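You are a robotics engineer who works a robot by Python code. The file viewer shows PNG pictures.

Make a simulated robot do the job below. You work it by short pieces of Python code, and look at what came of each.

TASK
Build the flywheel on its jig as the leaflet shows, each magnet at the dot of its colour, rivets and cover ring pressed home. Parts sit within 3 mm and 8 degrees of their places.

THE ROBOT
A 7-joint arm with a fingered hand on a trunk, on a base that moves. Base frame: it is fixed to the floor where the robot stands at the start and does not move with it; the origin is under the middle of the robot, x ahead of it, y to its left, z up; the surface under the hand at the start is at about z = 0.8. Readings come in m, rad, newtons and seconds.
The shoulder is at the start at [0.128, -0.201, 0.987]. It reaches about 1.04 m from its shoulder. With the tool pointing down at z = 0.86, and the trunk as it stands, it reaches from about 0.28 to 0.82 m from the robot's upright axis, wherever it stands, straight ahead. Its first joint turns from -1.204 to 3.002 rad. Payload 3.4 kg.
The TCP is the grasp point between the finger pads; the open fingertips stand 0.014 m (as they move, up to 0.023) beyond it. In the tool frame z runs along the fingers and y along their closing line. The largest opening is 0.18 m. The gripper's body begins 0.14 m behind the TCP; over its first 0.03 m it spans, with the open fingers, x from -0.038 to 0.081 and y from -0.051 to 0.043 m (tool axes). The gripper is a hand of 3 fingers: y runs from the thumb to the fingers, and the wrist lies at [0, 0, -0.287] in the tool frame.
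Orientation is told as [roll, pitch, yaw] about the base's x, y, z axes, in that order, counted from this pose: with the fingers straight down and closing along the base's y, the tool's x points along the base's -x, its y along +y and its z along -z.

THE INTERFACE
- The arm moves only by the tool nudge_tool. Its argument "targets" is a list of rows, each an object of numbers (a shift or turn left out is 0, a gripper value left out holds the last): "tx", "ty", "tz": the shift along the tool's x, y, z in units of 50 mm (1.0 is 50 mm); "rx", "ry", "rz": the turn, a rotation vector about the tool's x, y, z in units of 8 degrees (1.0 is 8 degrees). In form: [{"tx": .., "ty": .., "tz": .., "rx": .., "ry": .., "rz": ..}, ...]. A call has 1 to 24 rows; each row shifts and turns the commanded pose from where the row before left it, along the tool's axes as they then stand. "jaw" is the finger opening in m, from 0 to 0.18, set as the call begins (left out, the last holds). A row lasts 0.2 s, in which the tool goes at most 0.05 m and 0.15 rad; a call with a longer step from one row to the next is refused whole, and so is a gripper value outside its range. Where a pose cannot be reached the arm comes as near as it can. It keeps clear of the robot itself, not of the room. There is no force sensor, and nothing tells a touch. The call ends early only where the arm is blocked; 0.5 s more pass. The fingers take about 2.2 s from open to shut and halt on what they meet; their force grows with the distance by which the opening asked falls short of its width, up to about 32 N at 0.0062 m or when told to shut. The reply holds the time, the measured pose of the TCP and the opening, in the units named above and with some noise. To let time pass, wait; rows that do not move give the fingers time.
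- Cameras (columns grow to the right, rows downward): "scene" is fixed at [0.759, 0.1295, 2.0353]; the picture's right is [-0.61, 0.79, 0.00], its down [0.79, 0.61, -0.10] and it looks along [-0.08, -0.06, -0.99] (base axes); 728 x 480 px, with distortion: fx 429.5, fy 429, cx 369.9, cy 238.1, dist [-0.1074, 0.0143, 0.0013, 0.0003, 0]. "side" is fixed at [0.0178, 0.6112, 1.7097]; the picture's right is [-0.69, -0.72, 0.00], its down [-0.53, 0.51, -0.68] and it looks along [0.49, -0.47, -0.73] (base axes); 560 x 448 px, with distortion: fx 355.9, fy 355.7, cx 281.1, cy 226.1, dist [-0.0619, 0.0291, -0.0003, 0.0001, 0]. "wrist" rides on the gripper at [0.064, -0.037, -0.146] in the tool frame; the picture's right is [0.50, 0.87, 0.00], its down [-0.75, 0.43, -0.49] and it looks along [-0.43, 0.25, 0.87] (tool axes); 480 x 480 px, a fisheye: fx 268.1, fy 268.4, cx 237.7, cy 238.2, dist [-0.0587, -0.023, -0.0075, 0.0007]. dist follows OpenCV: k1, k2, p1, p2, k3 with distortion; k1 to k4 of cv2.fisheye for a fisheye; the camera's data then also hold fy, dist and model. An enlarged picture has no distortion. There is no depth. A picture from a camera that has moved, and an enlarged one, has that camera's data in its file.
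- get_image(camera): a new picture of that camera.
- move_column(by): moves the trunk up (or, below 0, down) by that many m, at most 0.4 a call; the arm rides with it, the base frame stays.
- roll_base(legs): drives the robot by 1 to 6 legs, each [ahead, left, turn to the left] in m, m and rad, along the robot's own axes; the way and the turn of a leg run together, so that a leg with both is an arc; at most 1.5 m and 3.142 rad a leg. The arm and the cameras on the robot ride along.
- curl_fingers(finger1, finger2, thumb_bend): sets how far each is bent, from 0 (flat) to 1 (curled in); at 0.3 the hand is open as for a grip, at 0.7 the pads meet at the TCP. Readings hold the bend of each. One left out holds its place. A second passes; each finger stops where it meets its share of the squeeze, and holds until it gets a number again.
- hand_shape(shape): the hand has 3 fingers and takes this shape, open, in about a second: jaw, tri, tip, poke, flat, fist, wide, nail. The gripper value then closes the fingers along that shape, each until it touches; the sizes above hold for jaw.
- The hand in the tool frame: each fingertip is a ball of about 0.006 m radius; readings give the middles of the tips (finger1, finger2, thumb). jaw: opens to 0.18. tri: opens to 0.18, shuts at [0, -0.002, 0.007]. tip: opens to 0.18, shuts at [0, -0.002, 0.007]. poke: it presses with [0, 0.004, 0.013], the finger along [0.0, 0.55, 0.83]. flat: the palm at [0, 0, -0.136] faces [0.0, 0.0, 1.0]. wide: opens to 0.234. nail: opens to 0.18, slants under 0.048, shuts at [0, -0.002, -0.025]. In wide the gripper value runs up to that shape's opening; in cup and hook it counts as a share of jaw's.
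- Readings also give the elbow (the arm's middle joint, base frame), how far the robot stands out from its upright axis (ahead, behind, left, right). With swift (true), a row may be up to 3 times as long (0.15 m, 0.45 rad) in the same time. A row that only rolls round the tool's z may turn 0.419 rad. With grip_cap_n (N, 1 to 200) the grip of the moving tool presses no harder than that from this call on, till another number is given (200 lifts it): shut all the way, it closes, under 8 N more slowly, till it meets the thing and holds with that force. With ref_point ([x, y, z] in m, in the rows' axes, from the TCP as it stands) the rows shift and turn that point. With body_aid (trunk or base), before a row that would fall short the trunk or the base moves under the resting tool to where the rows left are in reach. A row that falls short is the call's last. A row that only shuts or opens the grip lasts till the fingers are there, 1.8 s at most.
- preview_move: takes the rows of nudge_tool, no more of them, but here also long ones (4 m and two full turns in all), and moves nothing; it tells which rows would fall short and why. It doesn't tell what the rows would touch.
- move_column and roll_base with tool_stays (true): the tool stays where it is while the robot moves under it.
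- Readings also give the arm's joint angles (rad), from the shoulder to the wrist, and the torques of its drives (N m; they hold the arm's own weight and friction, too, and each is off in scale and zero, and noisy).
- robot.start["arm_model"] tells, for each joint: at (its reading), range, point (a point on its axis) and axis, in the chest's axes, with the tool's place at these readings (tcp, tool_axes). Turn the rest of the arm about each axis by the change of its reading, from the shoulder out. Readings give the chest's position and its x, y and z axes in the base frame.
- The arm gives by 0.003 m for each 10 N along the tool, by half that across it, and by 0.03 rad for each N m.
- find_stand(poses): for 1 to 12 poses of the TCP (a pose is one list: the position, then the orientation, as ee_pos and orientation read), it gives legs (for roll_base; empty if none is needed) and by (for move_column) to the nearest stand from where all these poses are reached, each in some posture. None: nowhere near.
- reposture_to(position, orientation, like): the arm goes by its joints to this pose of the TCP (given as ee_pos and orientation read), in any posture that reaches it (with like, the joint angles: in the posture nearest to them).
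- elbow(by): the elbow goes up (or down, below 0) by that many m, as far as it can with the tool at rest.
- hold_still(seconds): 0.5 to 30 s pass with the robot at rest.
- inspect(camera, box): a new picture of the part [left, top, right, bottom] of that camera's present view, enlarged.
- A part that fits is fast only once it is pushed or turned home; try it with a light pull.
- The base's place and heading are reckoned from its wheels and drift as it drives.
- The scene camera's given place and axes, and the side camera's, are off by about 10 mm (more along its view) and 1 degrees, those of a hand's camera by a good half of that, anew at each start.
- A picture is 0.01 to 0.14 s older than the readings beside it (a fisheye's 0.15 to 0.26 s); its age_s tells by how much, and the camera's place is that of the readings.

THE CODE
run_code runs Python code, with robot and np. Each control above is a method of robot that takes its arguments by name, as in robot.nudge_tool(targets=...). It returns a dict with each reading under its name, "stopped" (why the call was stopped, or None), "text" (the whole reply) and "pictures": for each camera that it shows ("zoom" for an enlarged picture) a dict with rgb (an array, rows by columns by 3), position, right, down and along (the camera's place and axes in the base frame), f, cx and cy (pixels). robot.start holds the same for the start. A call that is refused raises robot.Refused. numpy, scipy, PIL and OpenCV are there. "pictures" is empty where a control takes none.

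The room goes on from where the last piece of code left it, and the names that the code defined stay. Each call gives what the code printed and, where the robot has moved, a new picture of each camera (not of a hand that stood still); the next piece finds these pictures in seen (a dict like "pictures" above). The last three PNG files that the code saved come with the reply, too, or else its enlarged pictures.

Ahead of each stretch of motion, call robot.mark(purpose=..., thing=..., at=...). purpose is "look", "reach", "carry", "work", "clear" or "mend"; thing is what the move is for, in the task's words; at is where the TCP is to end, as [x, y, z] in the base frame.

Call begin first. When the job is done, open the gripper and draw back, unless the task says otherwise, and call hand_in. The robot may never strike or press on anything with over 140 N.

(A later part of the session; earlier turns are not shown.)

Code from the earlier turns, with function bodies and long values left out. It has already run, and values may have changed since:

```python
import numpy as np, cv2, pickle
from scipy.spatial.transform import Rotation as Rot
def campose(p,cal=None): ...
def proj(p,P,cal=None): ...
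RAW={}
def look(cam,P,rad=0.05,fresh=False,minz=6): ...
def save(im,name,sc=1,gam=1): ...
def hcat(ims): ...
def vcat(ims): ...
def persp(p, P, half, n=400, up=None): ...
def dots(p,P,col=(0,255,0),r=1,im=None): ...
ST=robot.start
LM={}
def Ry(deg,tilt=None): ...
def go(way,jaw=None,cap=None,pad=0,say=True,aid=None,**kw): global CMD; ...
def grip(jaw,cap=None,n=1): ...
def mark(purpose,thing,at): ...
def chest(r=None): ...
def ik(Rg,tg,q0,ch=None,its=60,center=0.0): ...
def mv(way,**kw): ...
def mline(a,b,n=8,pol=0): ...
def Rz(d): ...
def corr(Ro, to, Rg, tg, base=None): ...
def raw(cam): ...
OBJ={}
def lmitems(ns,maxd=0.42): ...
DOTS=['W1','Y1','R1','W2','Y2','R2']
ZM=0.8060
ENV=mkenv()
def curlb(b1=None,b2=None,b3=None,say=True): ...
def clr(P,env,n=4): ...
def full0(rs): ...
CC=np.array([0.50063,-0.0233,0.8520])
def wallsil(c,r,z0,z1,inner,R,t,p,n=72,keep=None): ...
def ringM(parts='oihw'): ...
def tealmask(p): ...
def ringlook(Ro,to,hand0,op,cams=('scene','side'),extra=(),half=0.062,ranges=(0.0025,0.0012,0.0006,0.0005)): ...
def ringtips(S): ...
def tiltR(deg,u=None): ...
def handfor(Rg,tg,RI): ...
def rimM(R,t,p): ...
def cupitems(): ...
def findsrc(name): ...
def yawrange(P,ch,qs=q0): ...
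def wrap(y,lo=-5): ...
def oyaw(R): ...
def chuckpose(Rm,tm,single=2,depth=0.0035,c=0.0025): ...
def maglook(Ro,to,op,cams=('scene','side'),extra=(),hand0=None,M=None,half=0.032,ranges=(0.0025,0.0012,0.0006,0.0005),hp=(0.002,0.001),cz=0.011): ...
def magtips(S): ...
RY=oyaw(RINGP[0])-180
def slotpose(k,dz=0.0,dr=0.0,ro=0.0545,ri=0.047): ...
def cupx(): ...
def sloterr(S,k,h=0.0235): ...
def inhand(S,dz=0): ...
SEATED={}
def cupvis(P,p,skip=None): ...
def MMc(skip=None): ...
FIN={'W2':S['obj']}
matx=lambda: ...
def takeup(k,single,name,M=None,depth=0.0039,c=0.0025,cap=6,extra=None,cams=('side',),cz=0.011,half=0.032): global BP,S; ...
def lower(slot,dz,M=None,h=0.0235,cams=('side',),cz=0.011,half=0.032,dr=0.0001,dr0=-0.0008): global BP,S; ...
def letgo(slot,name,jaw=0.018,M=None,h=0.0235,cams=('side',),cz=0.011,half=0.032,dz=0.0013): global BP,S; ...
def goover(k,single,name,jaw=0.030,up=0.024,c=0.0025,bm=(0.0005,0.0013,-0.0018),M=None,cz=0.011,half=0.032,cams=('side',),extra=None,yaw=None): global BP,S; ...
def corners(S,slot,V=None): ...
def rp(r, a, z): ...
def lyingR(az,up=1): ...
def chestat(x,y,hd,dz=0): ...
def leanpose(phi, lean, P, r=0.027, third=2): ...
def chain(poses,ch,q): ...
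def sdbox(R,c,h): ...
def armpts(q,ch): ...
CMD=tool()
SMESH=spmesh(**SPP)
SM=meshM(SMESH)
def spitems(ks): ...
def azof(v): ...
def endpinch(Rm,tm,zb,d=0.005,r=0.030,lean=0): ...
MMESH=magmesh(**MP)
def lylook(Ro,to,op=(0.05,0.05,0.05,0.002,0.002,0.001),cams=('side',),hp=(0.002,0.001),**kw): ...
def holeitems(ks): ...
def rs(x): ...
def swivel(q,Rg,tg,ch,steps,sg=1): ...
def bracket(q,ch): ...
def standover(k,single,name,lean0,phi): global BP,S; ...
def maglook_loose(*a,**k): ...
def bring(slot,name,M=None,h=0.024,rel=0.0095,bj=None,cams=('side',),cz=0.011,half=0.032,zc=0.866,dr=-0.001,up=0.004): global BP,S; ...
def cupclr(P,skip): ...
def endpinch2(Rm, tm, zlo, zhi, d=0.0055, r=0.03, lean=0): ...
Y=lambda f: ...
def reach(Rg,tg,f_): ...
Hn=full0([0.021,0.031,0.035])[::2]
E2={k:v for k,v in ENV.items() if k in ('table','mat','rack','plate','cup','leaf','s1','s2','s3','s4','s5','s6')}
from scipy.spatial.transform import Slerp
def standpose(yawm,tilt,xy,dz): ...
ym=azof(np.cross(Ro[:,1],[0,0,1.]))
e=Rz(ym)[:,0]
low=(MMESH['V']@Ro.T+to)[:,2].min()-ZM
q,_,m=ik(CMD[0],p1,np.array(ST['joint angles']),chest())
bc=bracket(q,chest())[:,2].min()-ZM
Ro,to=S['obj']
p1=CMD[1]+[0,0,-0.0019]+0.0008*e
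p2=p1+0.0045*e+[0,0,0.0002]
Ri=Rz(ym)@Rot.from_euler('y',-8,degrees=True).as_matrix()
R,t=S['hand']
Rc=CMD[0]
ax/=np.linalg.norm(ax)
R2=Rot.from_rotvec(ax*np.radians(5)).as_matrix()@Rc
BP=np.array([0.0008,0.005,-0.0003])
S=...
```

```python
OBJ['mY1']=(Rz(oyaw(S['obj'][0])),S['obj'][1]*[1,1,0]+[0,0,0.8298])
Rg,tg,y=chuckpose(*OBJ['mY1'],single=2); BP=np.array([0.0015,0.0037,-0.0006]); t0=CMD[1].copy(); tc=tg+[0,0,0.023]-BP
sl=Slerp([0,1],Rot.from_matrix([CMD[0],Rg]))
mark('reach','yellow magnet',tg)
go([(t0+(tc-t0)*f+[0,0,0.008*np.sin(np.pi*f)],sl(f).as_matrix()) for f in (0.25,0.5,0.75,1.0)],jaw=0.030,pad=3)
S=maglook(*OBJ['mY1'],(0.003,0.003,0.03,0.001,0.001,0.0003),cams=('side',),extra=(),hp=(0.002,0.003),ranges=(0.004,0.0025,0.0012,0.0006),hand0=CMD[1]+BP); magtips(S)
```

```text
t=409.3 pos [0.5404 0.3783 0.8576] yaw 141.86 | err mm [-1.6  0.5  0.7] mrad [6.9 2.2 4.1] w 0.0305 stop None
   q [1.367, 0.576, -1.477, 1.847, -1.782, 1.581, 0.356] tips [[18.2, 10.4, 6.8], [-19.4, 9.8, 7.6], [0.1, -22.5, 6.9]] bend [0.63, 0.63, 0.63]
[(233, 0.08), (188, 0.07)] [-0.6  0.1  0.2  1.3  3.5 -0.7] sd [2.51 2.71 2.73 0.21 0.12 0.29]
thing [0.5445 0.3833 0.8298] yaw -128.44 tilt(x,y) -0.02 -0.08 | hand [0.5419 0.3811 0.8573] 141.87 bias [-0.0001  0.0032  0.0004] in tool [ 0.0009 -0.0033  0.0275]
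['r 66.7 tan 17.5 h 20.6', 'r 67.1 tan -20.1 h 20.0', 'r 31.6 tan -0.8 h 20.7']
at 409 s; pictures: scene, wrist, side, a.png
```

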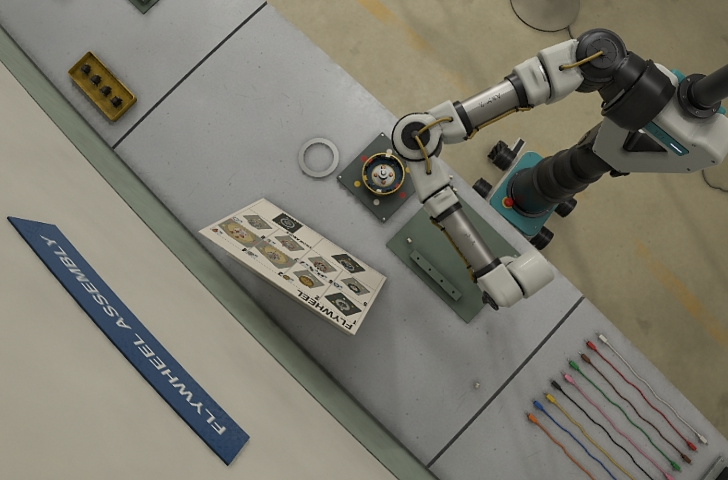

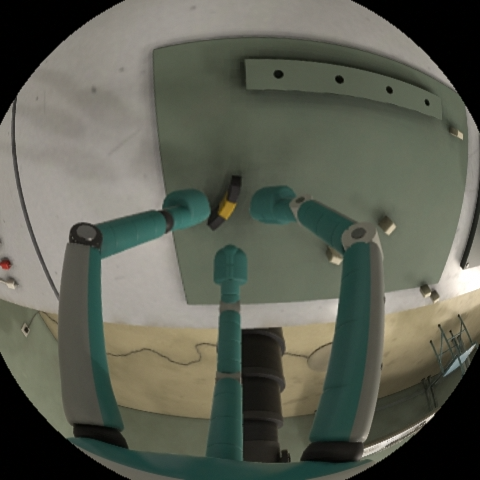

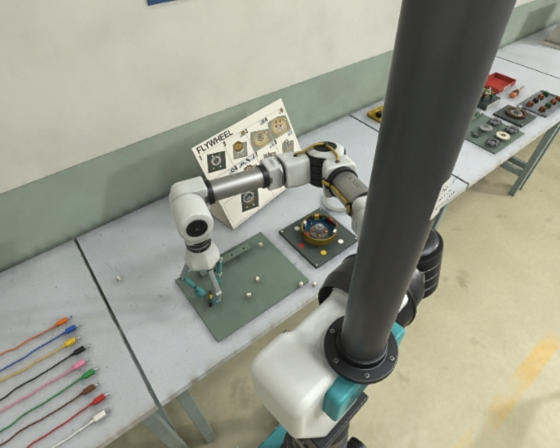

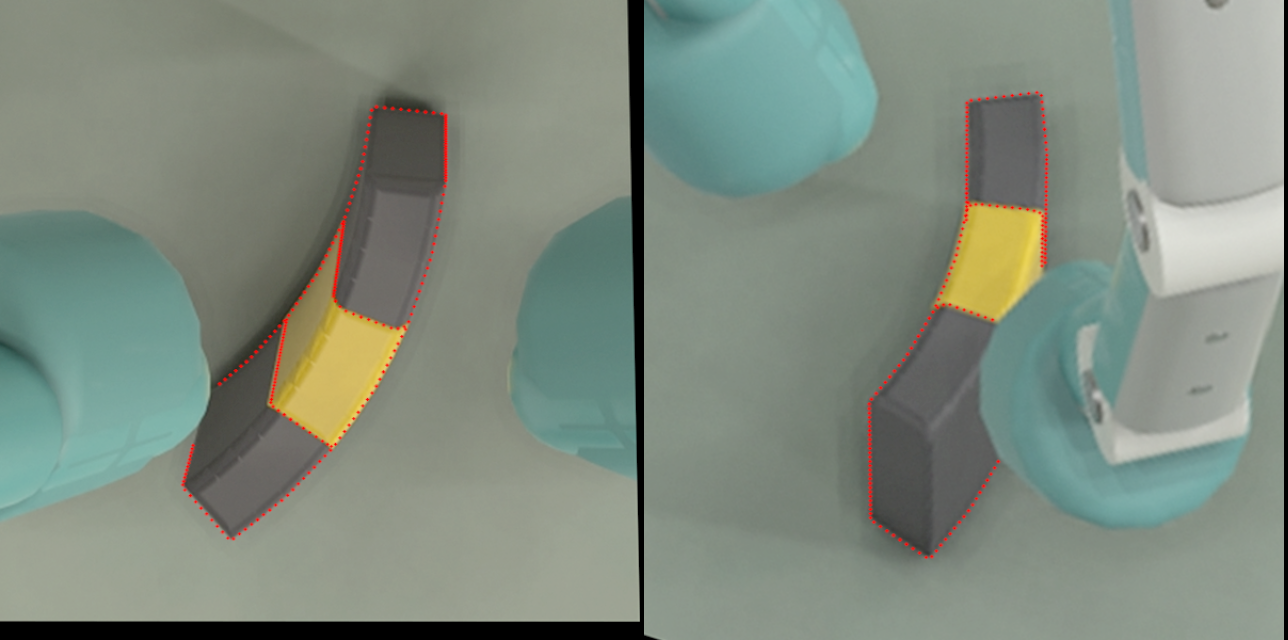

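```python
def takeup(k,single,name,M=None,depth=0.0033,c=0.0025,cap=6,extra=(),cams=('side',),cz=0.011,half=0.032,tol=0.0011):
    global BP,S
    OBJ[k]=(Rz(oyaw(S['obj'][0])),S['obj'][1].copy()); BP=S['hand'][1]-CMD[1]
    Rg,tg,y=chuckpose(*OBJ[k],single=single,depth=depth,c=c)
    mark('reach',name,tg)
    mv([(tg+[0,0,0.012],Rg,0.5),(tg,Rg,0.3)],pad=2,say=False)
    S=maglook(*OBJ[k],(0.002,0.002,0.005,0.0003,0.0003,0.0002),cams=cams,extra=extra,hand0=CMD[1]+BP,M=M,cz=cz,half=half,hp=(0.002,0.0015))
    Rg,tg,y=chuckpose(Rz(oyaw(S['obj'][0])),S['obj'][1],single=single,depth=depth,c=c)
    e=S['hand'][1]-tg; print('arrival error (rad,tan,z)',np.round(OBJ[k][0].T@e*1000,1)); BP=S['hand'][1]-CMD[1]
    if np.abs(OBJ[k][0].T@e*[0.6,1,1]).max()>tol: go([(CMD[1]-e,CMD[0],0.1)],say=False); print('corrected')
    grip(0.0,cap=cap,n=3)
    S=maglook(*OBJ[k],(0.03,0.03,0.03,0.002,0.002,0.0004),cams=cams,extra=extra,hand0=CMD[1]+BP,M=M,cz=cz,half=half)
    magtips(S)
takeup('mY1',2,'yellow magnet',depth=0.0035)
```

```text
[(250, 0.08), (231, 0.09)] [-0.3 -0.  -0.1  1.1  3.6  0.4] sd [1.82 1.9  2.49 0.15 0.09 0.18]
thing [0.5445 0.3833 0.8297] yaw -128.43 tilt(x,y) -0.00 -0.02 | hand [0.5443 0.3816 0.8343] 141.83 bias [0.0011 0.0033 0.0015] in tool [-0.0009 -0.0014  0.0046]
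arrival error (rad,tan,z) [-0.7  0.9  1.1]
t=412.0 pos [0.5432 0.3789 0.8339] yaw 141.86 | err mm [-0.   0.6  1. ] mrad [6.9 2.2 5.3] w 0.0075 stop None
   q [1.351, 0.572, -1.517, 1.822, -1.808, 1.534, 0.346] tips [[6.5, 6.0, 5.3], [-5.3, 5.8, 5.7], [-0.4, -9.2, 7.3]] bend [0.69, 0.69, 0.69]
[(102, 0.04), (103, 0.06)] [-0.3 -0.2  0.2  1.6  3.9 -0.4] sd [4.74 6.94 2.66 0.24 0.13 0.36]
thing [0.5444 0.3835 0.83  ] yaw -130.88 tilt(x,y) 1.03 0.43 | hand [0.5448 0.3817 0.8331] 141.84 bias [0.0016 0.0034 0.0003] in tool [-0.0014 -0.0011  0.0032]
['r 58.0 tan 8.3 h -2.3', 'r 57.9 tan -3.5 h -2.7', 'r 42.6 tan 0.6 h -3.9']
at 412 s; pictures: scene, wrist, side, a.png
```

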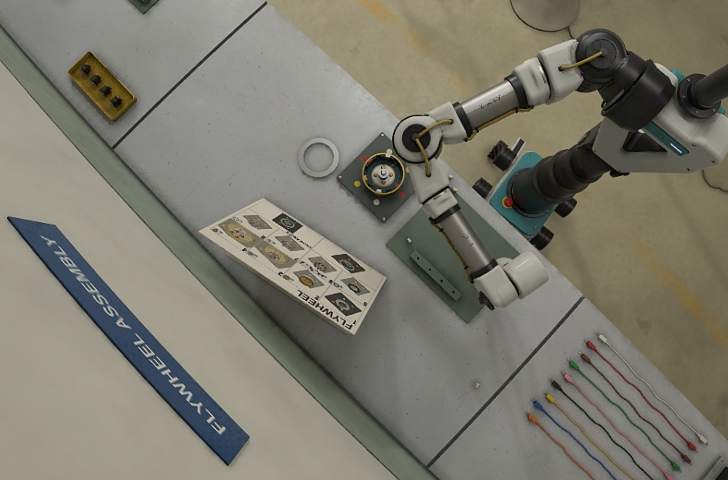

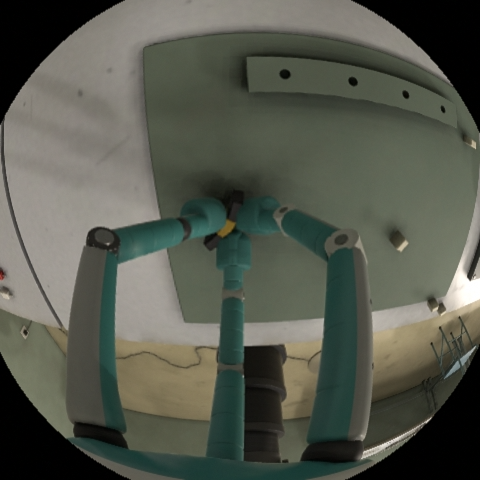

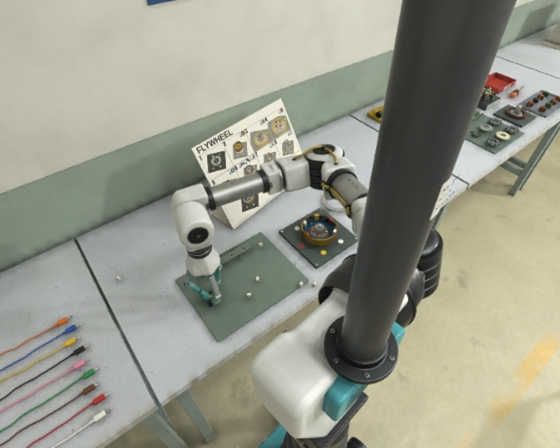

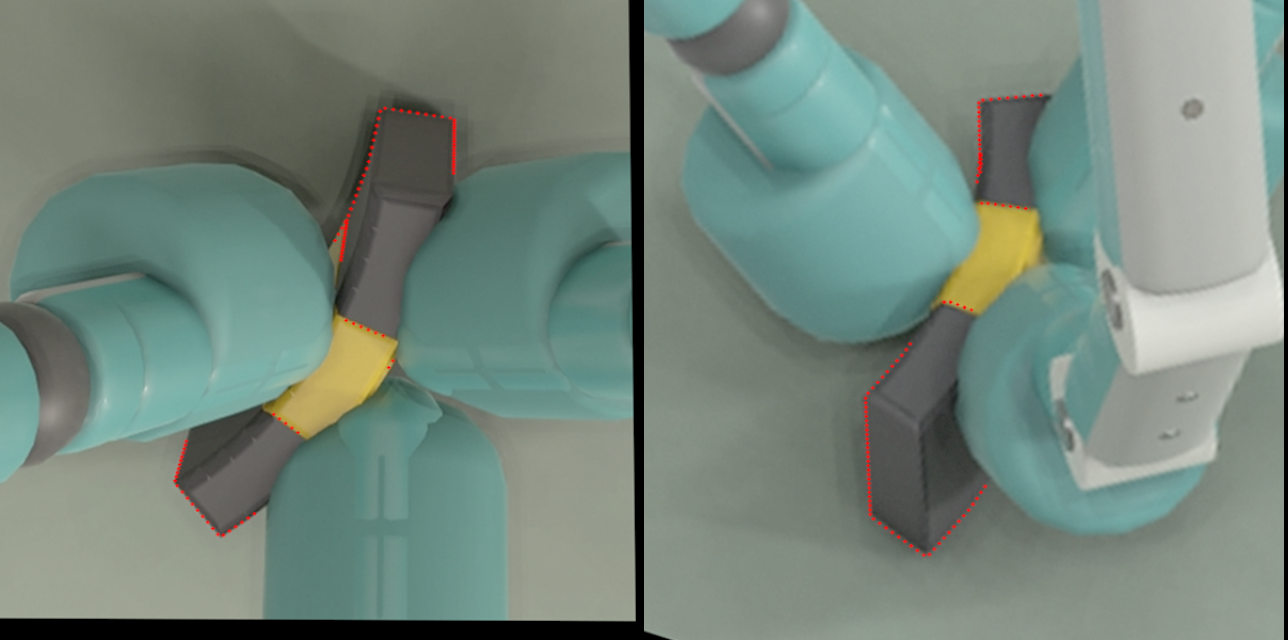

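```python
bring('Y2','yellow magnet',up=0.005,bj=(0.0003,0.0012,-0.001))
```

```text
t=415.9 pos [0.4585 0.0021 0.8849] yaw 56.84 | err mm [ 0.8 -2.2 -0.2] mrad [3.4 5.6 1.1] w 0.0072 stop None
   q [1.236, 1.6, -1.346, 2.054, -1.655, 1.424, 1.042] tips [[8.3, 5.5, 7.6], [-6.8, 4.6, 6.6], [-0.1, -10.6, 7.0]] bend [0.69, 0.69, 0.68]
[(101, 0.06), (43, 0.12), (49, 0.03), (19, 0.2), (27, 0.04), (30, 0.03), (30, 0.09)] [ 3.  -2.4 -2.   0.4  3.4 -0.4] sd [6.88 4.78 2.85 0.08 0.1  0.12]
thing [0.4621 0.0053 0.8814] yaw 142.72 tilt(x,y) 2.54 0.68 | hand [0.4588 0.0056 0.8843] 56.76 bias [ 0.0011  0.0014 -0.0008] in tool [-0.0016 -0.0029  0.003 ]
['r 59.1 tan 10.2 h -5.3', 'r 58.6 tan -4.8 h -3.8', 'r 42.8 tan 0.8 h -3.7']
slot Y2 top (rad,tan,z) [-3.21 -0.82 29.39] bottom [-2.51  0.04  5.41] rot (about rad,tan,z) [ 2.06 -1.63 -1.34]
at 416 s; pictures: scene, wrist, side, a.png
```

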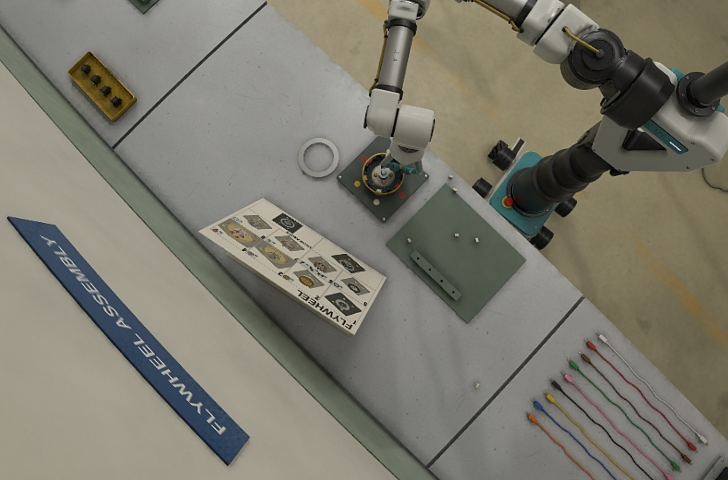

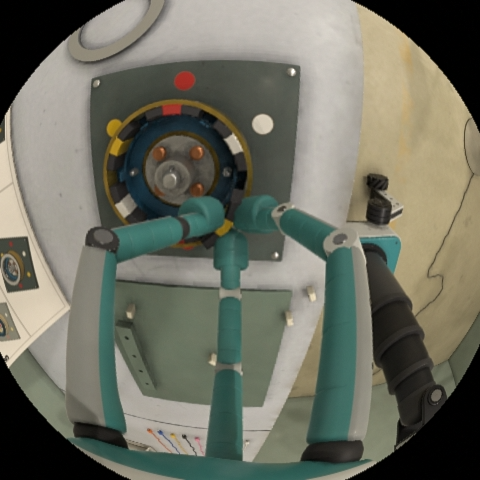

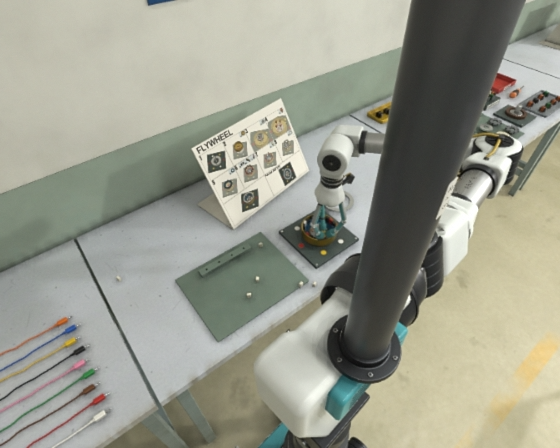

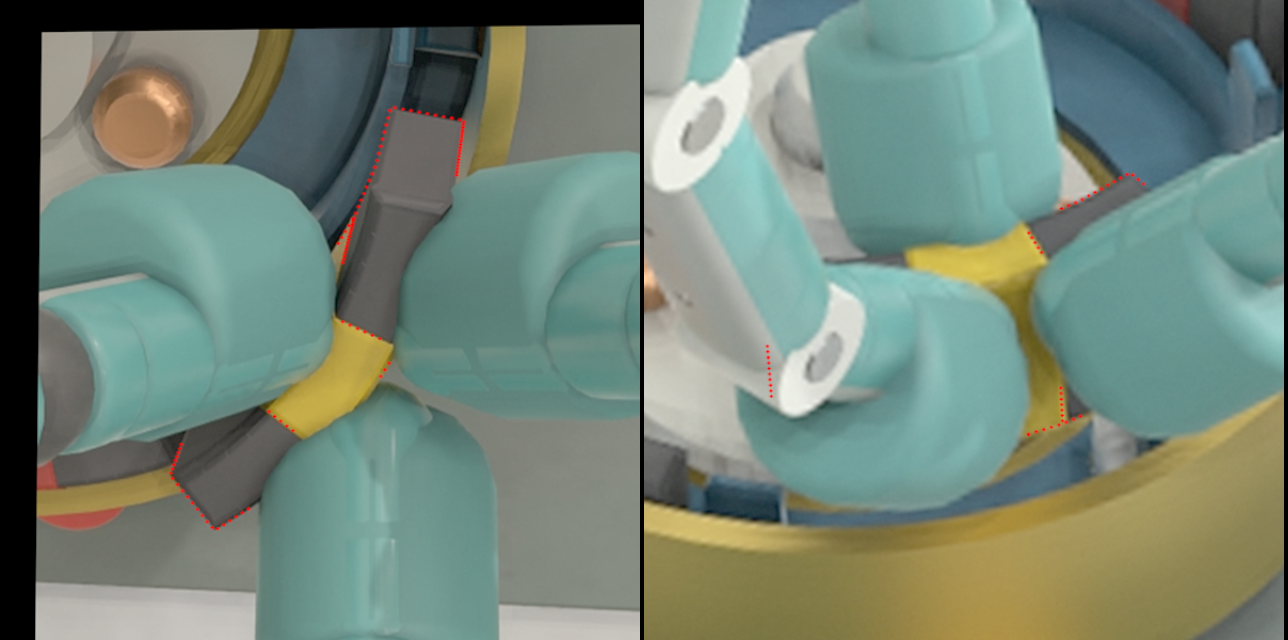

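```python
def lower(slot,dz,M=None,h=0.024,cams=('side',),cz=0.011,half=0.032,dr=0.0001,dr0=-0.0008,rx=0.0,dt=0.0):
    global BP,S
    BP=S['hand'][1]-CMD[1]; Ro,to=S['obj']; way=[]
    def tgt(dz,dr):
        Rs,ts=slotpose(slot,dz=dz,dr=dr); R=Rs@Rot.from_euler('x',rx,degrees=True).as_matrix()
        return R,ts-[0,0,h]+Rs[:,1]*dt+R[:,2]*h
    if to[2]-h>CC[2]: w1=corr(Ro,to,*tgt(h-0.0015,dr0)); way.append((w1[0]+BP,w1[1],0.15))
    w2=corr(Ro,to,*tgt(dz,dr)); way.append((w2[0]+BP,w2[1],0.2 if way else 0.1))
    mv(way,pad=3,rnd=0.003,say=False)
    S=maglook(*inhand(S),(0.02,0.02,0.02,0.0015,0.0015,0.001),cams=cams,extra=cupx,hand0=CMD[1]+BP,M=M or MMc(slot),cz=cz,half=half)
    magtips(S); sloterr(S,slot,h)
lower('Y2',0.0094,rx=-2.0,dt=-0.0003,dr=0.0)
```

```text
[(99, 0.09), (37, 0.09), (43, 0.02), (30, 0.05), (30, 0.1)] [ 1.6  0.3 -0.4 -0.4  1.8 -0.2] sd [6.34 4.9  3.34 0.08 0.09 0.12]
thing [0.4585 0.0064 0.8624] yaw 144.19 tilt(x,y) -1.52 -1.32 | hand [0.455  0.0065 0.8652] 57.90 bias [0.0009 0.0017 0.0002] in tool [-0.0016 -0.0029  0.003 ]
['r 57.3 tan 8.1 h -3.2', 'r 58.6 tan -4.9 h -3.7', 'r 42.8 tan 0.8 h -3.7']
slot Y2 top (rad,tan,z) [ 0.25  0.41 10.4 ] bottom [  0.06  -0.41 -13.59] rot (about rad,tan,z) [-1.96  0.46  0.13]
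at 418 s; pictures: scene, wrist, side, a.png
```

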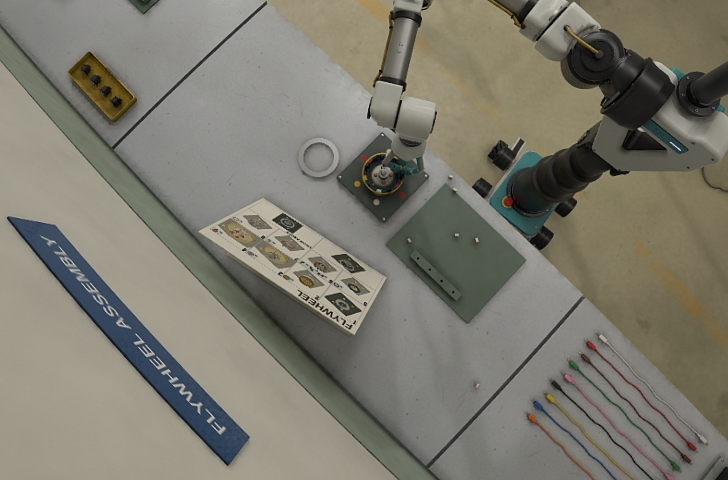

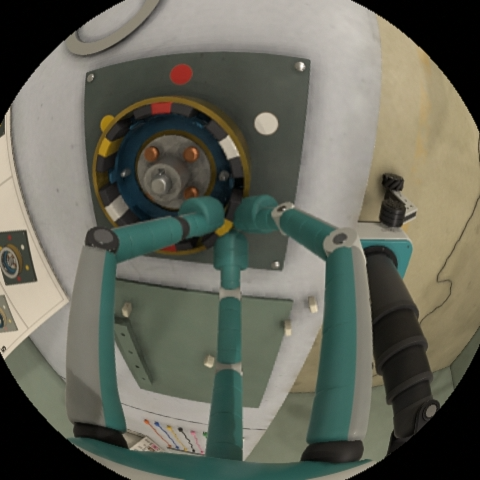

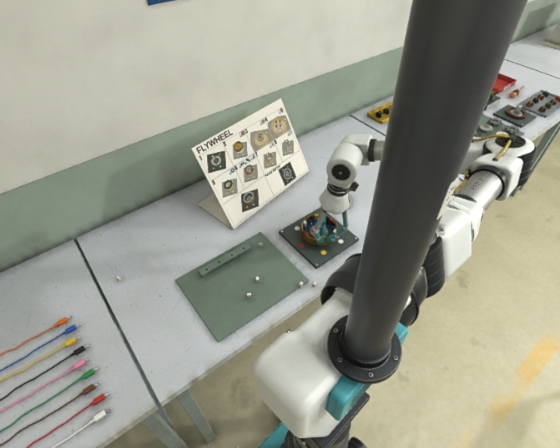

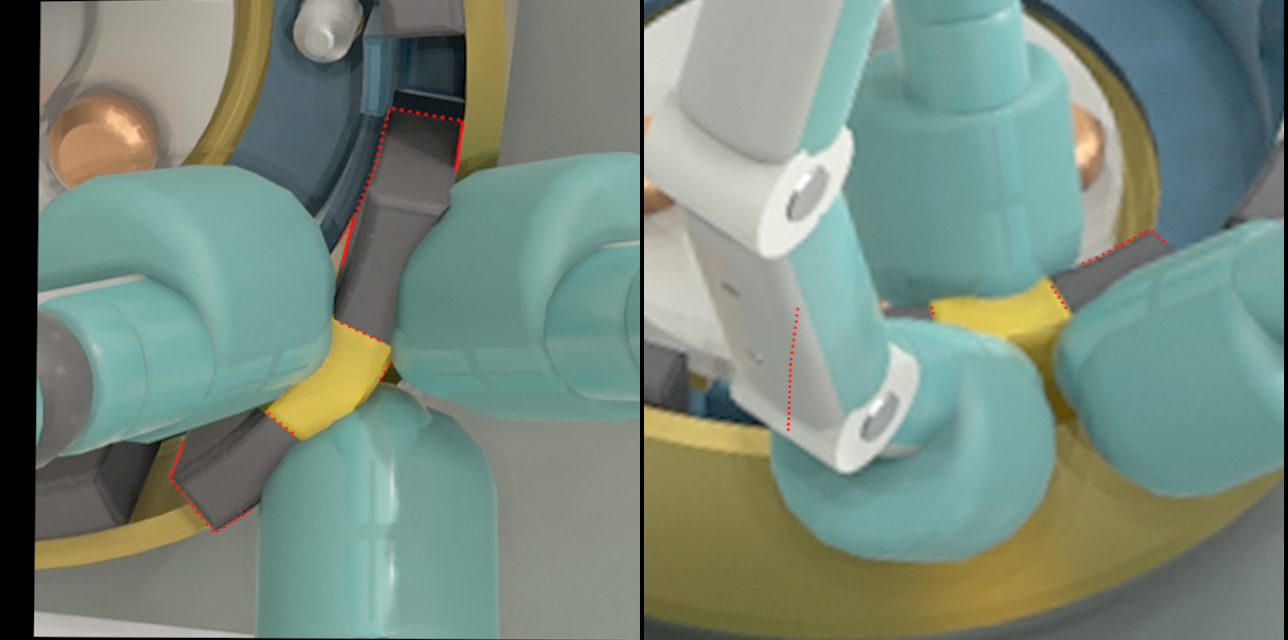

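```python
BP=S['hand'][1]-CMD[1]
go([(CMD[1]+[0,0,-0.0022],CMD[0],0.05)],pad=1,say=True)
S['hand']=(S['hand'][0],CMD[1]+BP)
letgo('Y2','yellow magnet',jaw=0.020,dz=0.0016,h=0.024)
```

```text
t=418.3 pos [0.4548 0.005  0.8653] yaw 57.93 | err mm [0.7 0.1 2.6] mrad [ 2.9 -2.3 -1.8] w 0.0076 stop None
   q [1.194, 1.667, -1.388, 2.086, -1.67, 1.26, 0.997] tips [[6.2, 3.7, 5.7], [-6.8, 4.6, 6.6], [-0.1, -10.6, 7.0]] bend [0.69, 0.69, 0.68]
t=421.0 pos [0.4537 0.0053 0.8625] yaw 57.99 | err mm [-0.4  0.4 -0.2] mrad [ 4.  -0.6 -0.7] w 0.0197 stop None
   q [1.19, 1.667, -1.391, 2.084, -1.672, 1.253, 0.997] tips [[15.0, 8.0, 7.1], [-14.3, 8.2, 6.8], [0.3, -16.0, 7.7]] bend [0.65, 0.66, 0.66]
[(150, 0.06), (66, 0.07), (51, 0.03), (30, 0.07), (30, 0.08)] [ 1.2  0.9 -1.3  0.9  1.4 -0.9] sd [8.72 5.82 2.66 0.08 0.07 0.09]
thing [0.4588 0.0069 0.8537] yaw 144.04 tilt(x,y) -0.94 0.13 | hand [0.455  0.006  0.8615] 57.90 bias [ 0.0009  0.0011 -0.0013] in tool [-0.0023 -0.0023  0.0081]
['r 62.5 tan 17.9 h -0.5', 'r 63.1 tan -11.2 h 1.6', 'r 37.0 tan 1.7 h 0.8']
slot Y2 top (rad,tan,z) [ 0.33 -0.2   1.67] bottom [ -0.02  -0.38 -22.33] rot (about rad,tan,z) [-0.45  0.84 -0.02]
at 421 s; pictures: scene, wrist, side, a.png
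```

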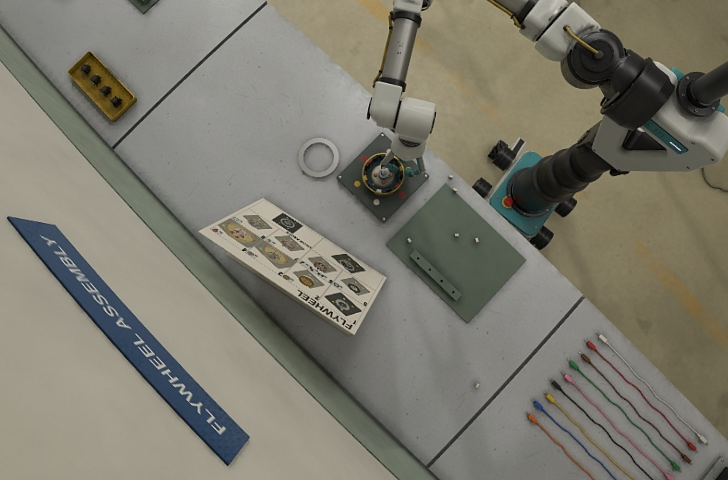

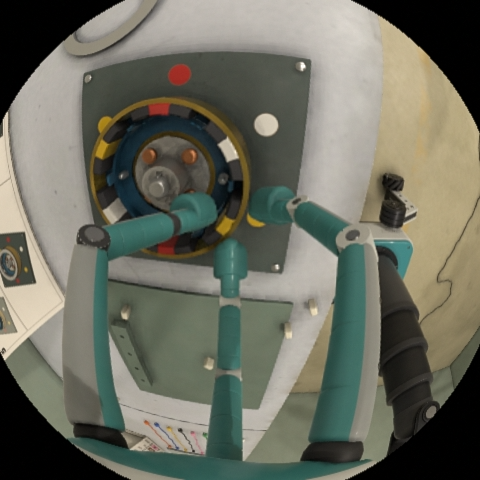

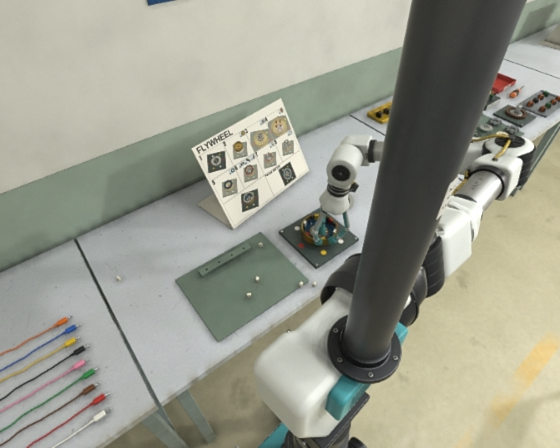

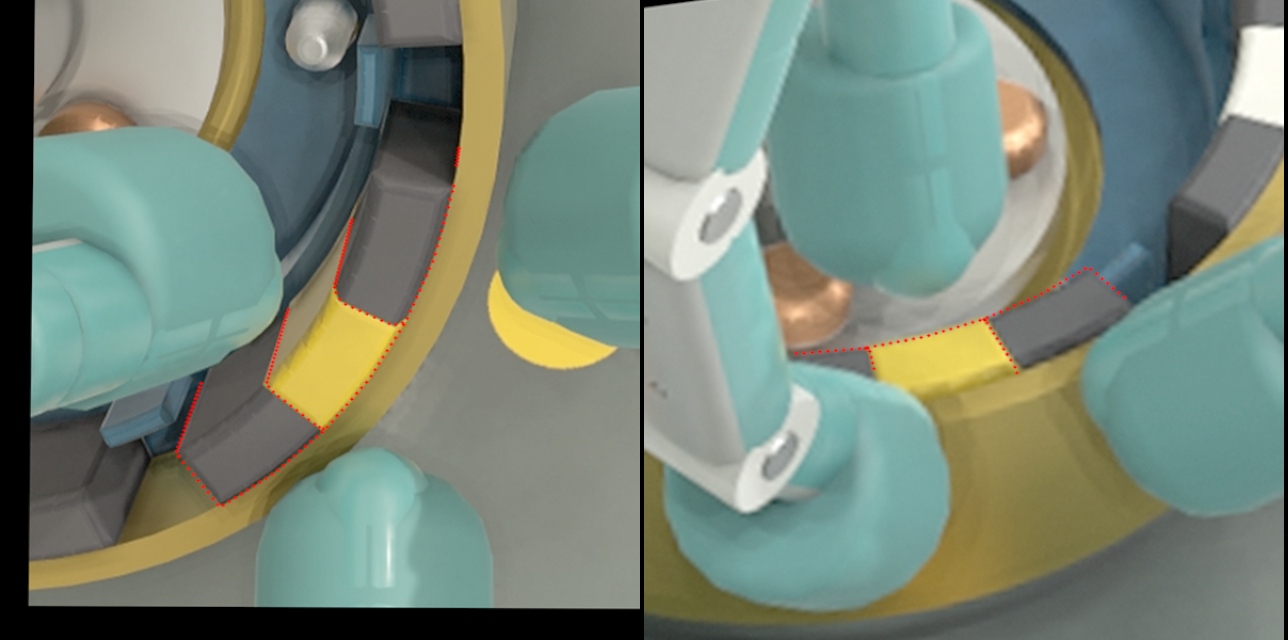

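```python
SEATED['Y2']=23.2; ENV.pop('mY1',None); FIN['Y2']=S['obj']; BJ=np.array([0.0007,0.0013,-0.0008]); BP=S['hand'][1]-CMD[1]
qn=np.array(ST['joint angles']); ch=chest()
for k in ['s1','s2','s3','s4','s5','s6']:
    print(k,'out %.0f'%oyaw(OBJ[k][0]),yawrange(OBJ[k][1]+[0,0,0.004],ch,qn))
for a in range(0,360,60): print('lug',a,'world %.0f'%(RY+a),yawrange(slotpose(a,dz=0.012)[1],ch,qn))
for c in ('scene','side'): raw(c)
ims=[]
for k in ['s1','s2','s3','s4','s5','s6']:
    t=OBJ[k][1]-[0,0,0.007]; V=SMESH['V']@OBJ[k][0].T+OBJ[k][1]
    ims.append(vcat([dots(persp(look(c,t,0.014),t,0.014,300,up=[0,0,1] if c=='side' else None),V,(255,0,0),r=1) for c in ('scene','side')]))
save(hcat(ims),'a.png',gam=0.7)
```

```text
s1 out 19  -29..315 m0.17(j4) e0
s2 out 9  -24..320 m0.21(j4) e0
s3 out 46  -20..324 m0.50(j4) e0
s4 out -30  -10..334 m0.45(j4) e0
s5 out 168  -43..301 m0.58(j6) e0
s6 out 106  -60..284 m0.00(j5) e21
lug 0 world -6  -65..279 m0.56(j6) e0
lug 60 world 54  -57..287 m0.56(j6) e0
lug 120 world 114  -54..290 m0.53(j4) e0
lug 180 world 174  -61..283 m0.52(j4) e0
lug 240 world 234  -69..275 m0.66(j6) e0
lug 300 world 294  -71..273 m0.60(j6) e0
at 421 s; pictures: a.png
```

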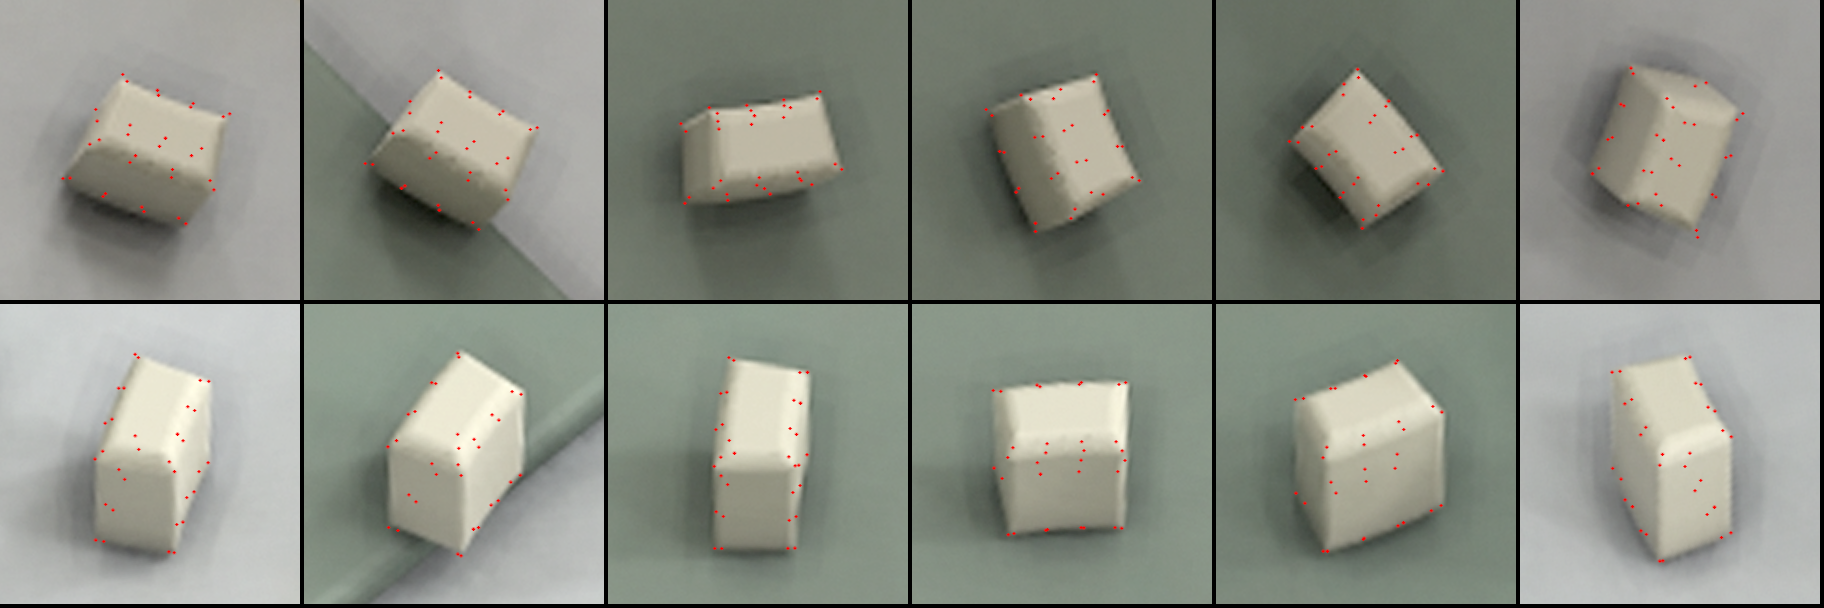

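```python
def nearlm(maxang=52):
    p=RAW['wrist'] if 'wrist' in RAW else raw('wrist'); out=[]
    for n in DOTS+['k1','k2','k3','k4']:
        d=LM[n]-p['position']; 
        if np.degrees(np.arccos(d@p['along']/np.linalg.norm(d)))<maxang: out.append(n)
    return lmitems(out)
def goover(k,single,name,jaw=0.026,up=0.022,c=0.0022,bm=(0.0008,0.002,-0.0008),yaw=None,lift=0.022):
    global BP,S
    Rg,tg,y=chuckpose(*OBJ[k],single=single,c=c); y0=YAW[0]
    if yaw is not None: y=yaw+((y-yaw+180)%360-180)
    print('goal',tg,'yaw',y0,'->',y,clr(full0([jaw/2+0.006]*3)@Rg.T+tg,ENV))
    t0=CMD[1].copy(); BP=np.array(bm); tc=tg-BP; u=(tc-t0)*[1,1,0]; L=np.linalg.norm(u); u/=L
    mark('reach',name,tg); Y=lambda f:Ry(y0+(y-y0)*f); YAW[0]=y
    f1=min(0.25,0.05/L); f2=1-min(0.2,0.03/L)
    go([(t0+[0,0,lift],CMD[0],0.6),(t0+f1*L*u+[0,0,lift+0.008],Y(f1)),(t0+0.55*L*u+[0,0,lift+0.004],Y(0.58)),(t0*[1,1,0]+f2*L*u+[0,0,tc[2]+up+0.022],Y(0.95)),(tc+[0,0,up],Rg,0.6)],jaw=jaw,pad=3,rnd=0.02)
    S=maglook(*OBJ[k],(0.003,0.003,0.03,0.0007,0.0007,0.0003),cams=('side',),extra=nearlm,M=SM,cz=0.007,half=0.02,hp=(0.002,0.002),hand0=CMD[1]+BP,ranges=(0.003,0.002,0.001,0.0005))
    magtips(S)
YAW=[58.0]
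goover('s5',2,'spacer')
```

```text
goal [0.5977 0.148  0.8251] yaw 58.0 -> 77.86297056635385 [(6.2, 'mat'), (6.8, 's5'), (11.9, 'table'), (14.5, 'rack')]
t=423.5 pos [0.5975 0.1457 0.8481] yaw 77.98 | err mm [ 0.6 -0.3  0.2] mrad [2.4 1.5 2. ] w 0.0252 stop None
   q [1.325, 1.044, -1.417, 1.747, -1.733, 1.497, 0.911] tips [[16.7, 8.7, 7.1], [-17.5, 10.0, 6.7], [-0.1, -19.7, 7.9]] bend [0.65, 0.64, 0.65]
[(79, 0.02), (54, 0.06), (30, 0.08), (30, 0.09), (30, 0.08), (30, 0.06), (30, 0.05)] [-1.3  0.1 -1.9  0.7  3.  -0.2] sd [2.86 2.6  6.67 0.04 0.06 0.09]
thing [0.5996 0.1475 0.8216] yaw 167.86 tilt(x,y) -0.04 0.03 | hand [0.5983 0.1485 0.8482] 77.84 bias [0.0014 0.0025 0.0003] in tool [ 0.0007 -0.0015  0.0266]
['r 62.9 tan 16.0 h 19.5', 'r 64.8 tan -18.2 h 19.9', 'r 32.5 tan -0.8 h 18.6']
at 423 s; pictures: scene, wrist, side, a.png
```

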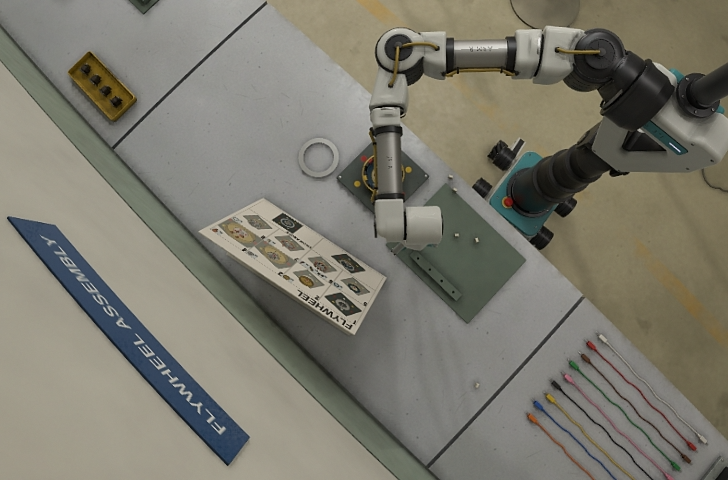

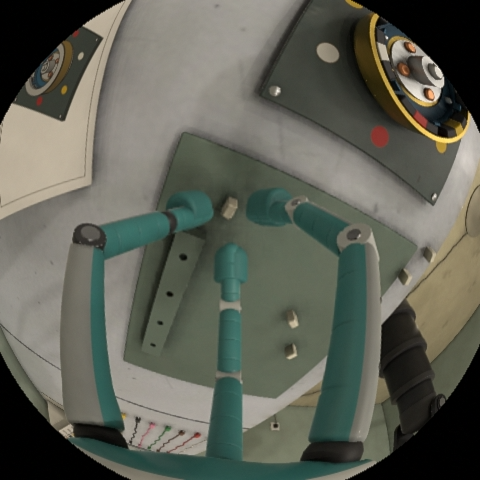

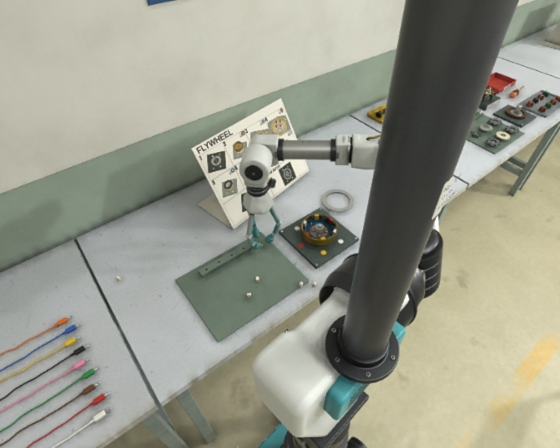

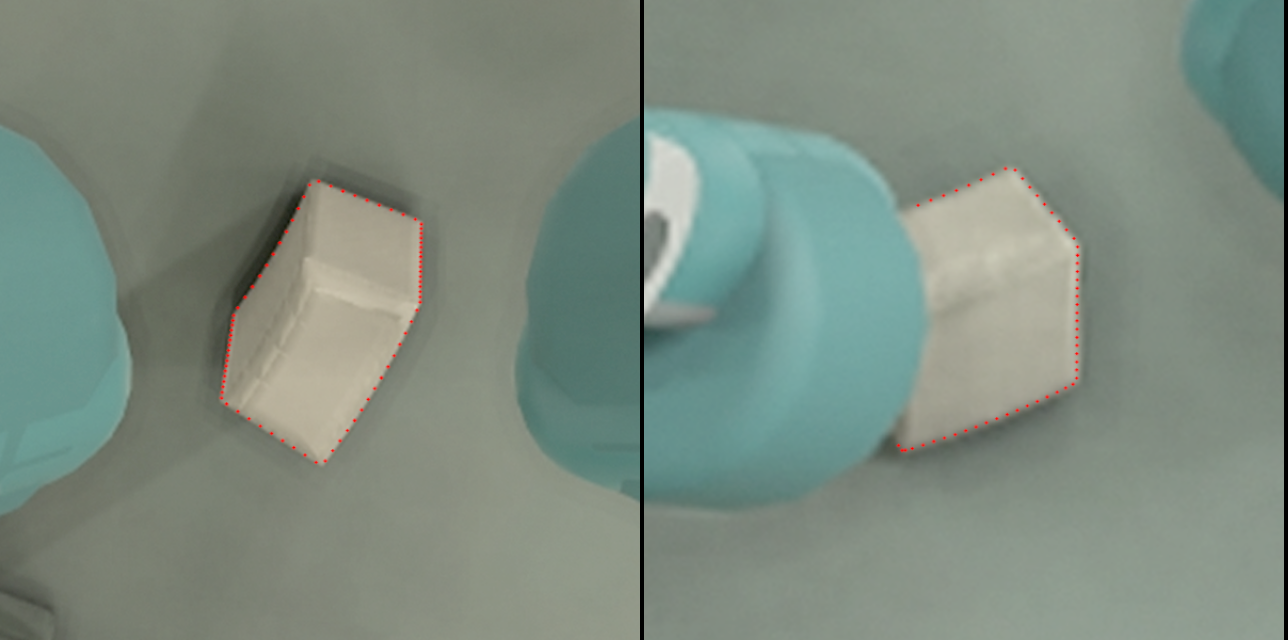

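```python
takeup('s5',2,'spacer',M=SM,depth=0.0042,c=0.0022,cap=5,extra=nearlm,cz=0.007,half=0.02,tol=0.0009)
```

```text
[(79, 0.02), (73, 0.06), (30, 0.07), (30, 0.1), (30, 0.09), (30, 0.07), (30, 0.07)] [-1.6  1.2 -2.5  1.5  2.8  0.1] sd [1.96 1.87 4.04 0.04 0.06 0.09]
thing [0.5996 0.1475 0.8216] yaw 167.86 tilt(x,y) -0.01 0.02 | hand [0.5979 0.1478 0.8254] 77.82 bias [0.0016 0.0024 0.0013] in tool [-0.0001 -0.0017  0.0039]
arrival error (rad,tan,z) [-0.2  0.1  1.1]
corrected
t=426.6 pos [0.5964 0.146  0.8237] yaw 77.98 | err mm [0.3 0.4 0.6] mrad [2.4 1.5 2.2] w 0.0083 stop None
   q [1.286, 1.037, -1.429, 1.733, -1.761, 1.457, 0.909] tips [[8.4, 6.1, 6.4], [-10.6, 5.4, 6.6], [-0.3, -7.5, 7.0]] bend [0.68, 0.68, 0.69]
[(17, 0.12), (18, 0.17), (30, 0.08), (30, 0.08), (30, 0.1), (30, 0.06)] [-2.1  0.4 -2.3  1.3  3.3 -0.5] sd [12.71 18.29 13.7   0.09  0.13  0.16]
thing [0.5995 0.1483 0.8216] yaw 167.28 tilt(x,y) 4.61 -2.85 | hand [0.5974 0.1485 0.8231] 77.83 bias [0.0013 0.0029 0.    ] in tool [-0.0002 -0.0021  0.0015]
['r 59.0 tan 8.8 h -5.3', 'r 58.7 tan -10.2 h -6.1', 'r 44.8 tan -0.0 h -5.0']
at 427 s; pictures: scene, wrist, side, a.png
```

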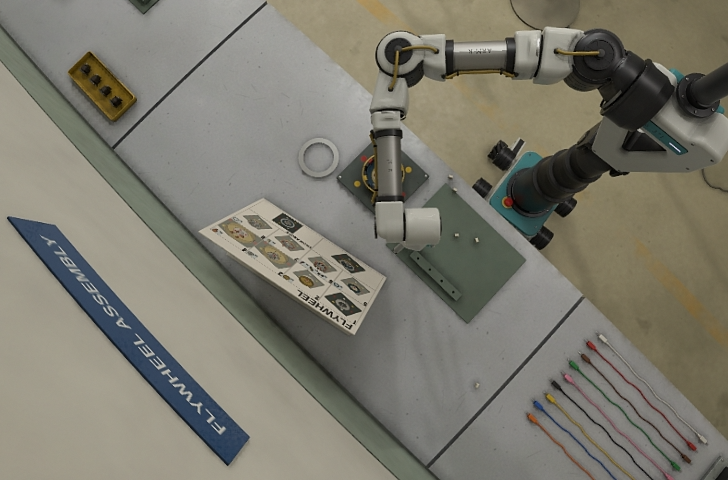

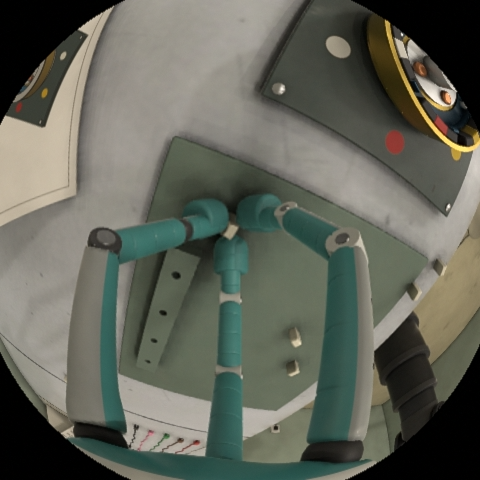

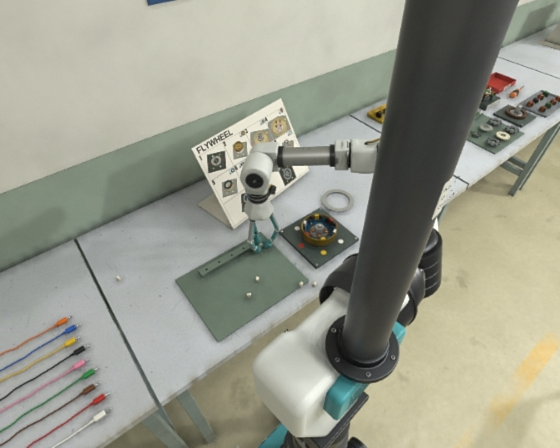

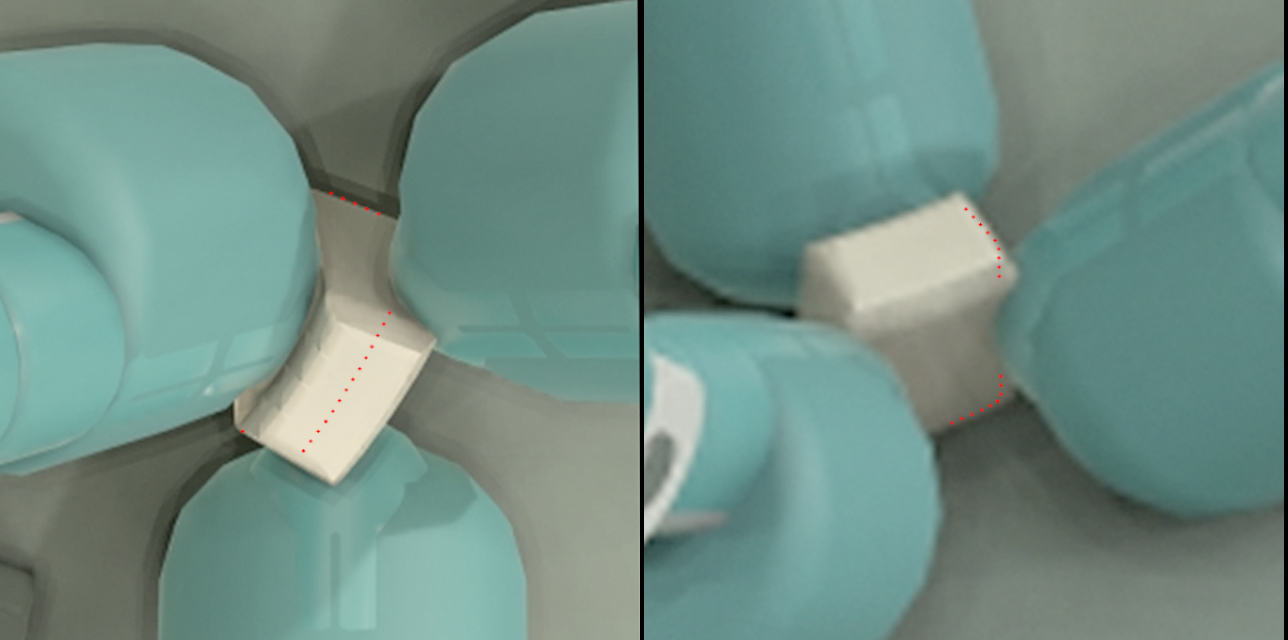

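```python
def beige(c): 
    c=c.astype(float); return (c[...,0]>c[...,1]*1.01)&(c[...,0]>c[...,2]*1.10)&(c[...,0]<c[...,2]*1.55)&(c[...,0]>45)
def heldM(ms,mask=None,step=0.0005,ins=0.0007,test=beige):
    def f(R,t,p):
        V=ms['V']; cam=R.T@(campose(p)[1]-t); fr=((cam-ms['C'])*ms['N']).sum(1)>0
        E=ms['E']; sil=fr[ms['EF'][:,0]]!=fr[ms['EF'][:,1]]
        M=np.vstack([mline(V[a],V[b],max(1,int(round(np.linalg.norm(V[a]-V[b])/step)))) for a,b in E[sil]])
        uvV=proj(p,V@R.T+t); hull=cv2.convexHull(uvV.astype(np.float32)); P=M[:,:3]@R.T+t; uv=proj(p,P)
        k=p['f']/np.linalg.norm(cam); d=np.array([cv2.pointPolygonTest(hull,(float(a),float(b)),True) for a,b in uv]); keep=d<0.00045*k
        tg=proj(p,P+1e-4*M[:,3:6]@R.T)-uv; tg/=np.linalg.norm(tg,axis=1,keepdims=True)+1e-12; n=np.stack([tg[:,1],-tg[:,0]],1)
        sg=np.sign(((uv-uvV.mean(0))*n).sum(1)); H_,W_=p['rgb'].shape[:2]
        for s in (ins,ins*1.8):
            q=np.round(uv-n*sg[:,None]*s*k).astype(int); keep&=test(p['rgb'][np.clip(q[:,1],0,H_-1),np.clip(q[:,0],0,W_-1)])
        if mask is not None: keep&=mask(P,p)
        return M[keep]
    return f
SH=heldM(SMESH)
Ro,to=S['obj']; R1=OBJ['s5'][0]@Rot.from_euler('y',8,degrees=True).as_matrix(); t1=OBJ['s5'][1]+OBJ['s5'][0][:,0]*0.002+[0,0,0.0004]
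S=maglook(R1,t1,(0.08,0.08,0.08,0.002,0.002,0.001),cams=('side',),extra=nearlm,hand0=CMD[1]+BP,M=SH,cz=0.007,half=0.02,ranges=(0.0015,0.001,0.0006,0.0005,0.0005))
magtips(S)
```

```text
[(38, 0.02), (12, 0.04), (30, 0.07), (30, 0.1), (30, 0.08), (30, 0.1), (30, 0.07)] [-2.4  0.3 -2.5  1.3  3.4 -0.5] sd [19.05 42.88 10.19  0.1   0.11  0.12]
thing [0.5961 0.149  0.8223] yaw 165.89 tilt(x,y) -7.83 1.70 | hand [0.5974 0.1486 0.8231] 77.82 bias [0.0013 0.003  0.    ] in tool [-0.0002  0.0013  0.0008]
['r 56.7 tan 8.7 h -4.9', 'r 56.9 tan -10.3 h -5.2', 'r 42.9 tan -0.4 h -7.4']
at 427 s; pictures: a.png
```

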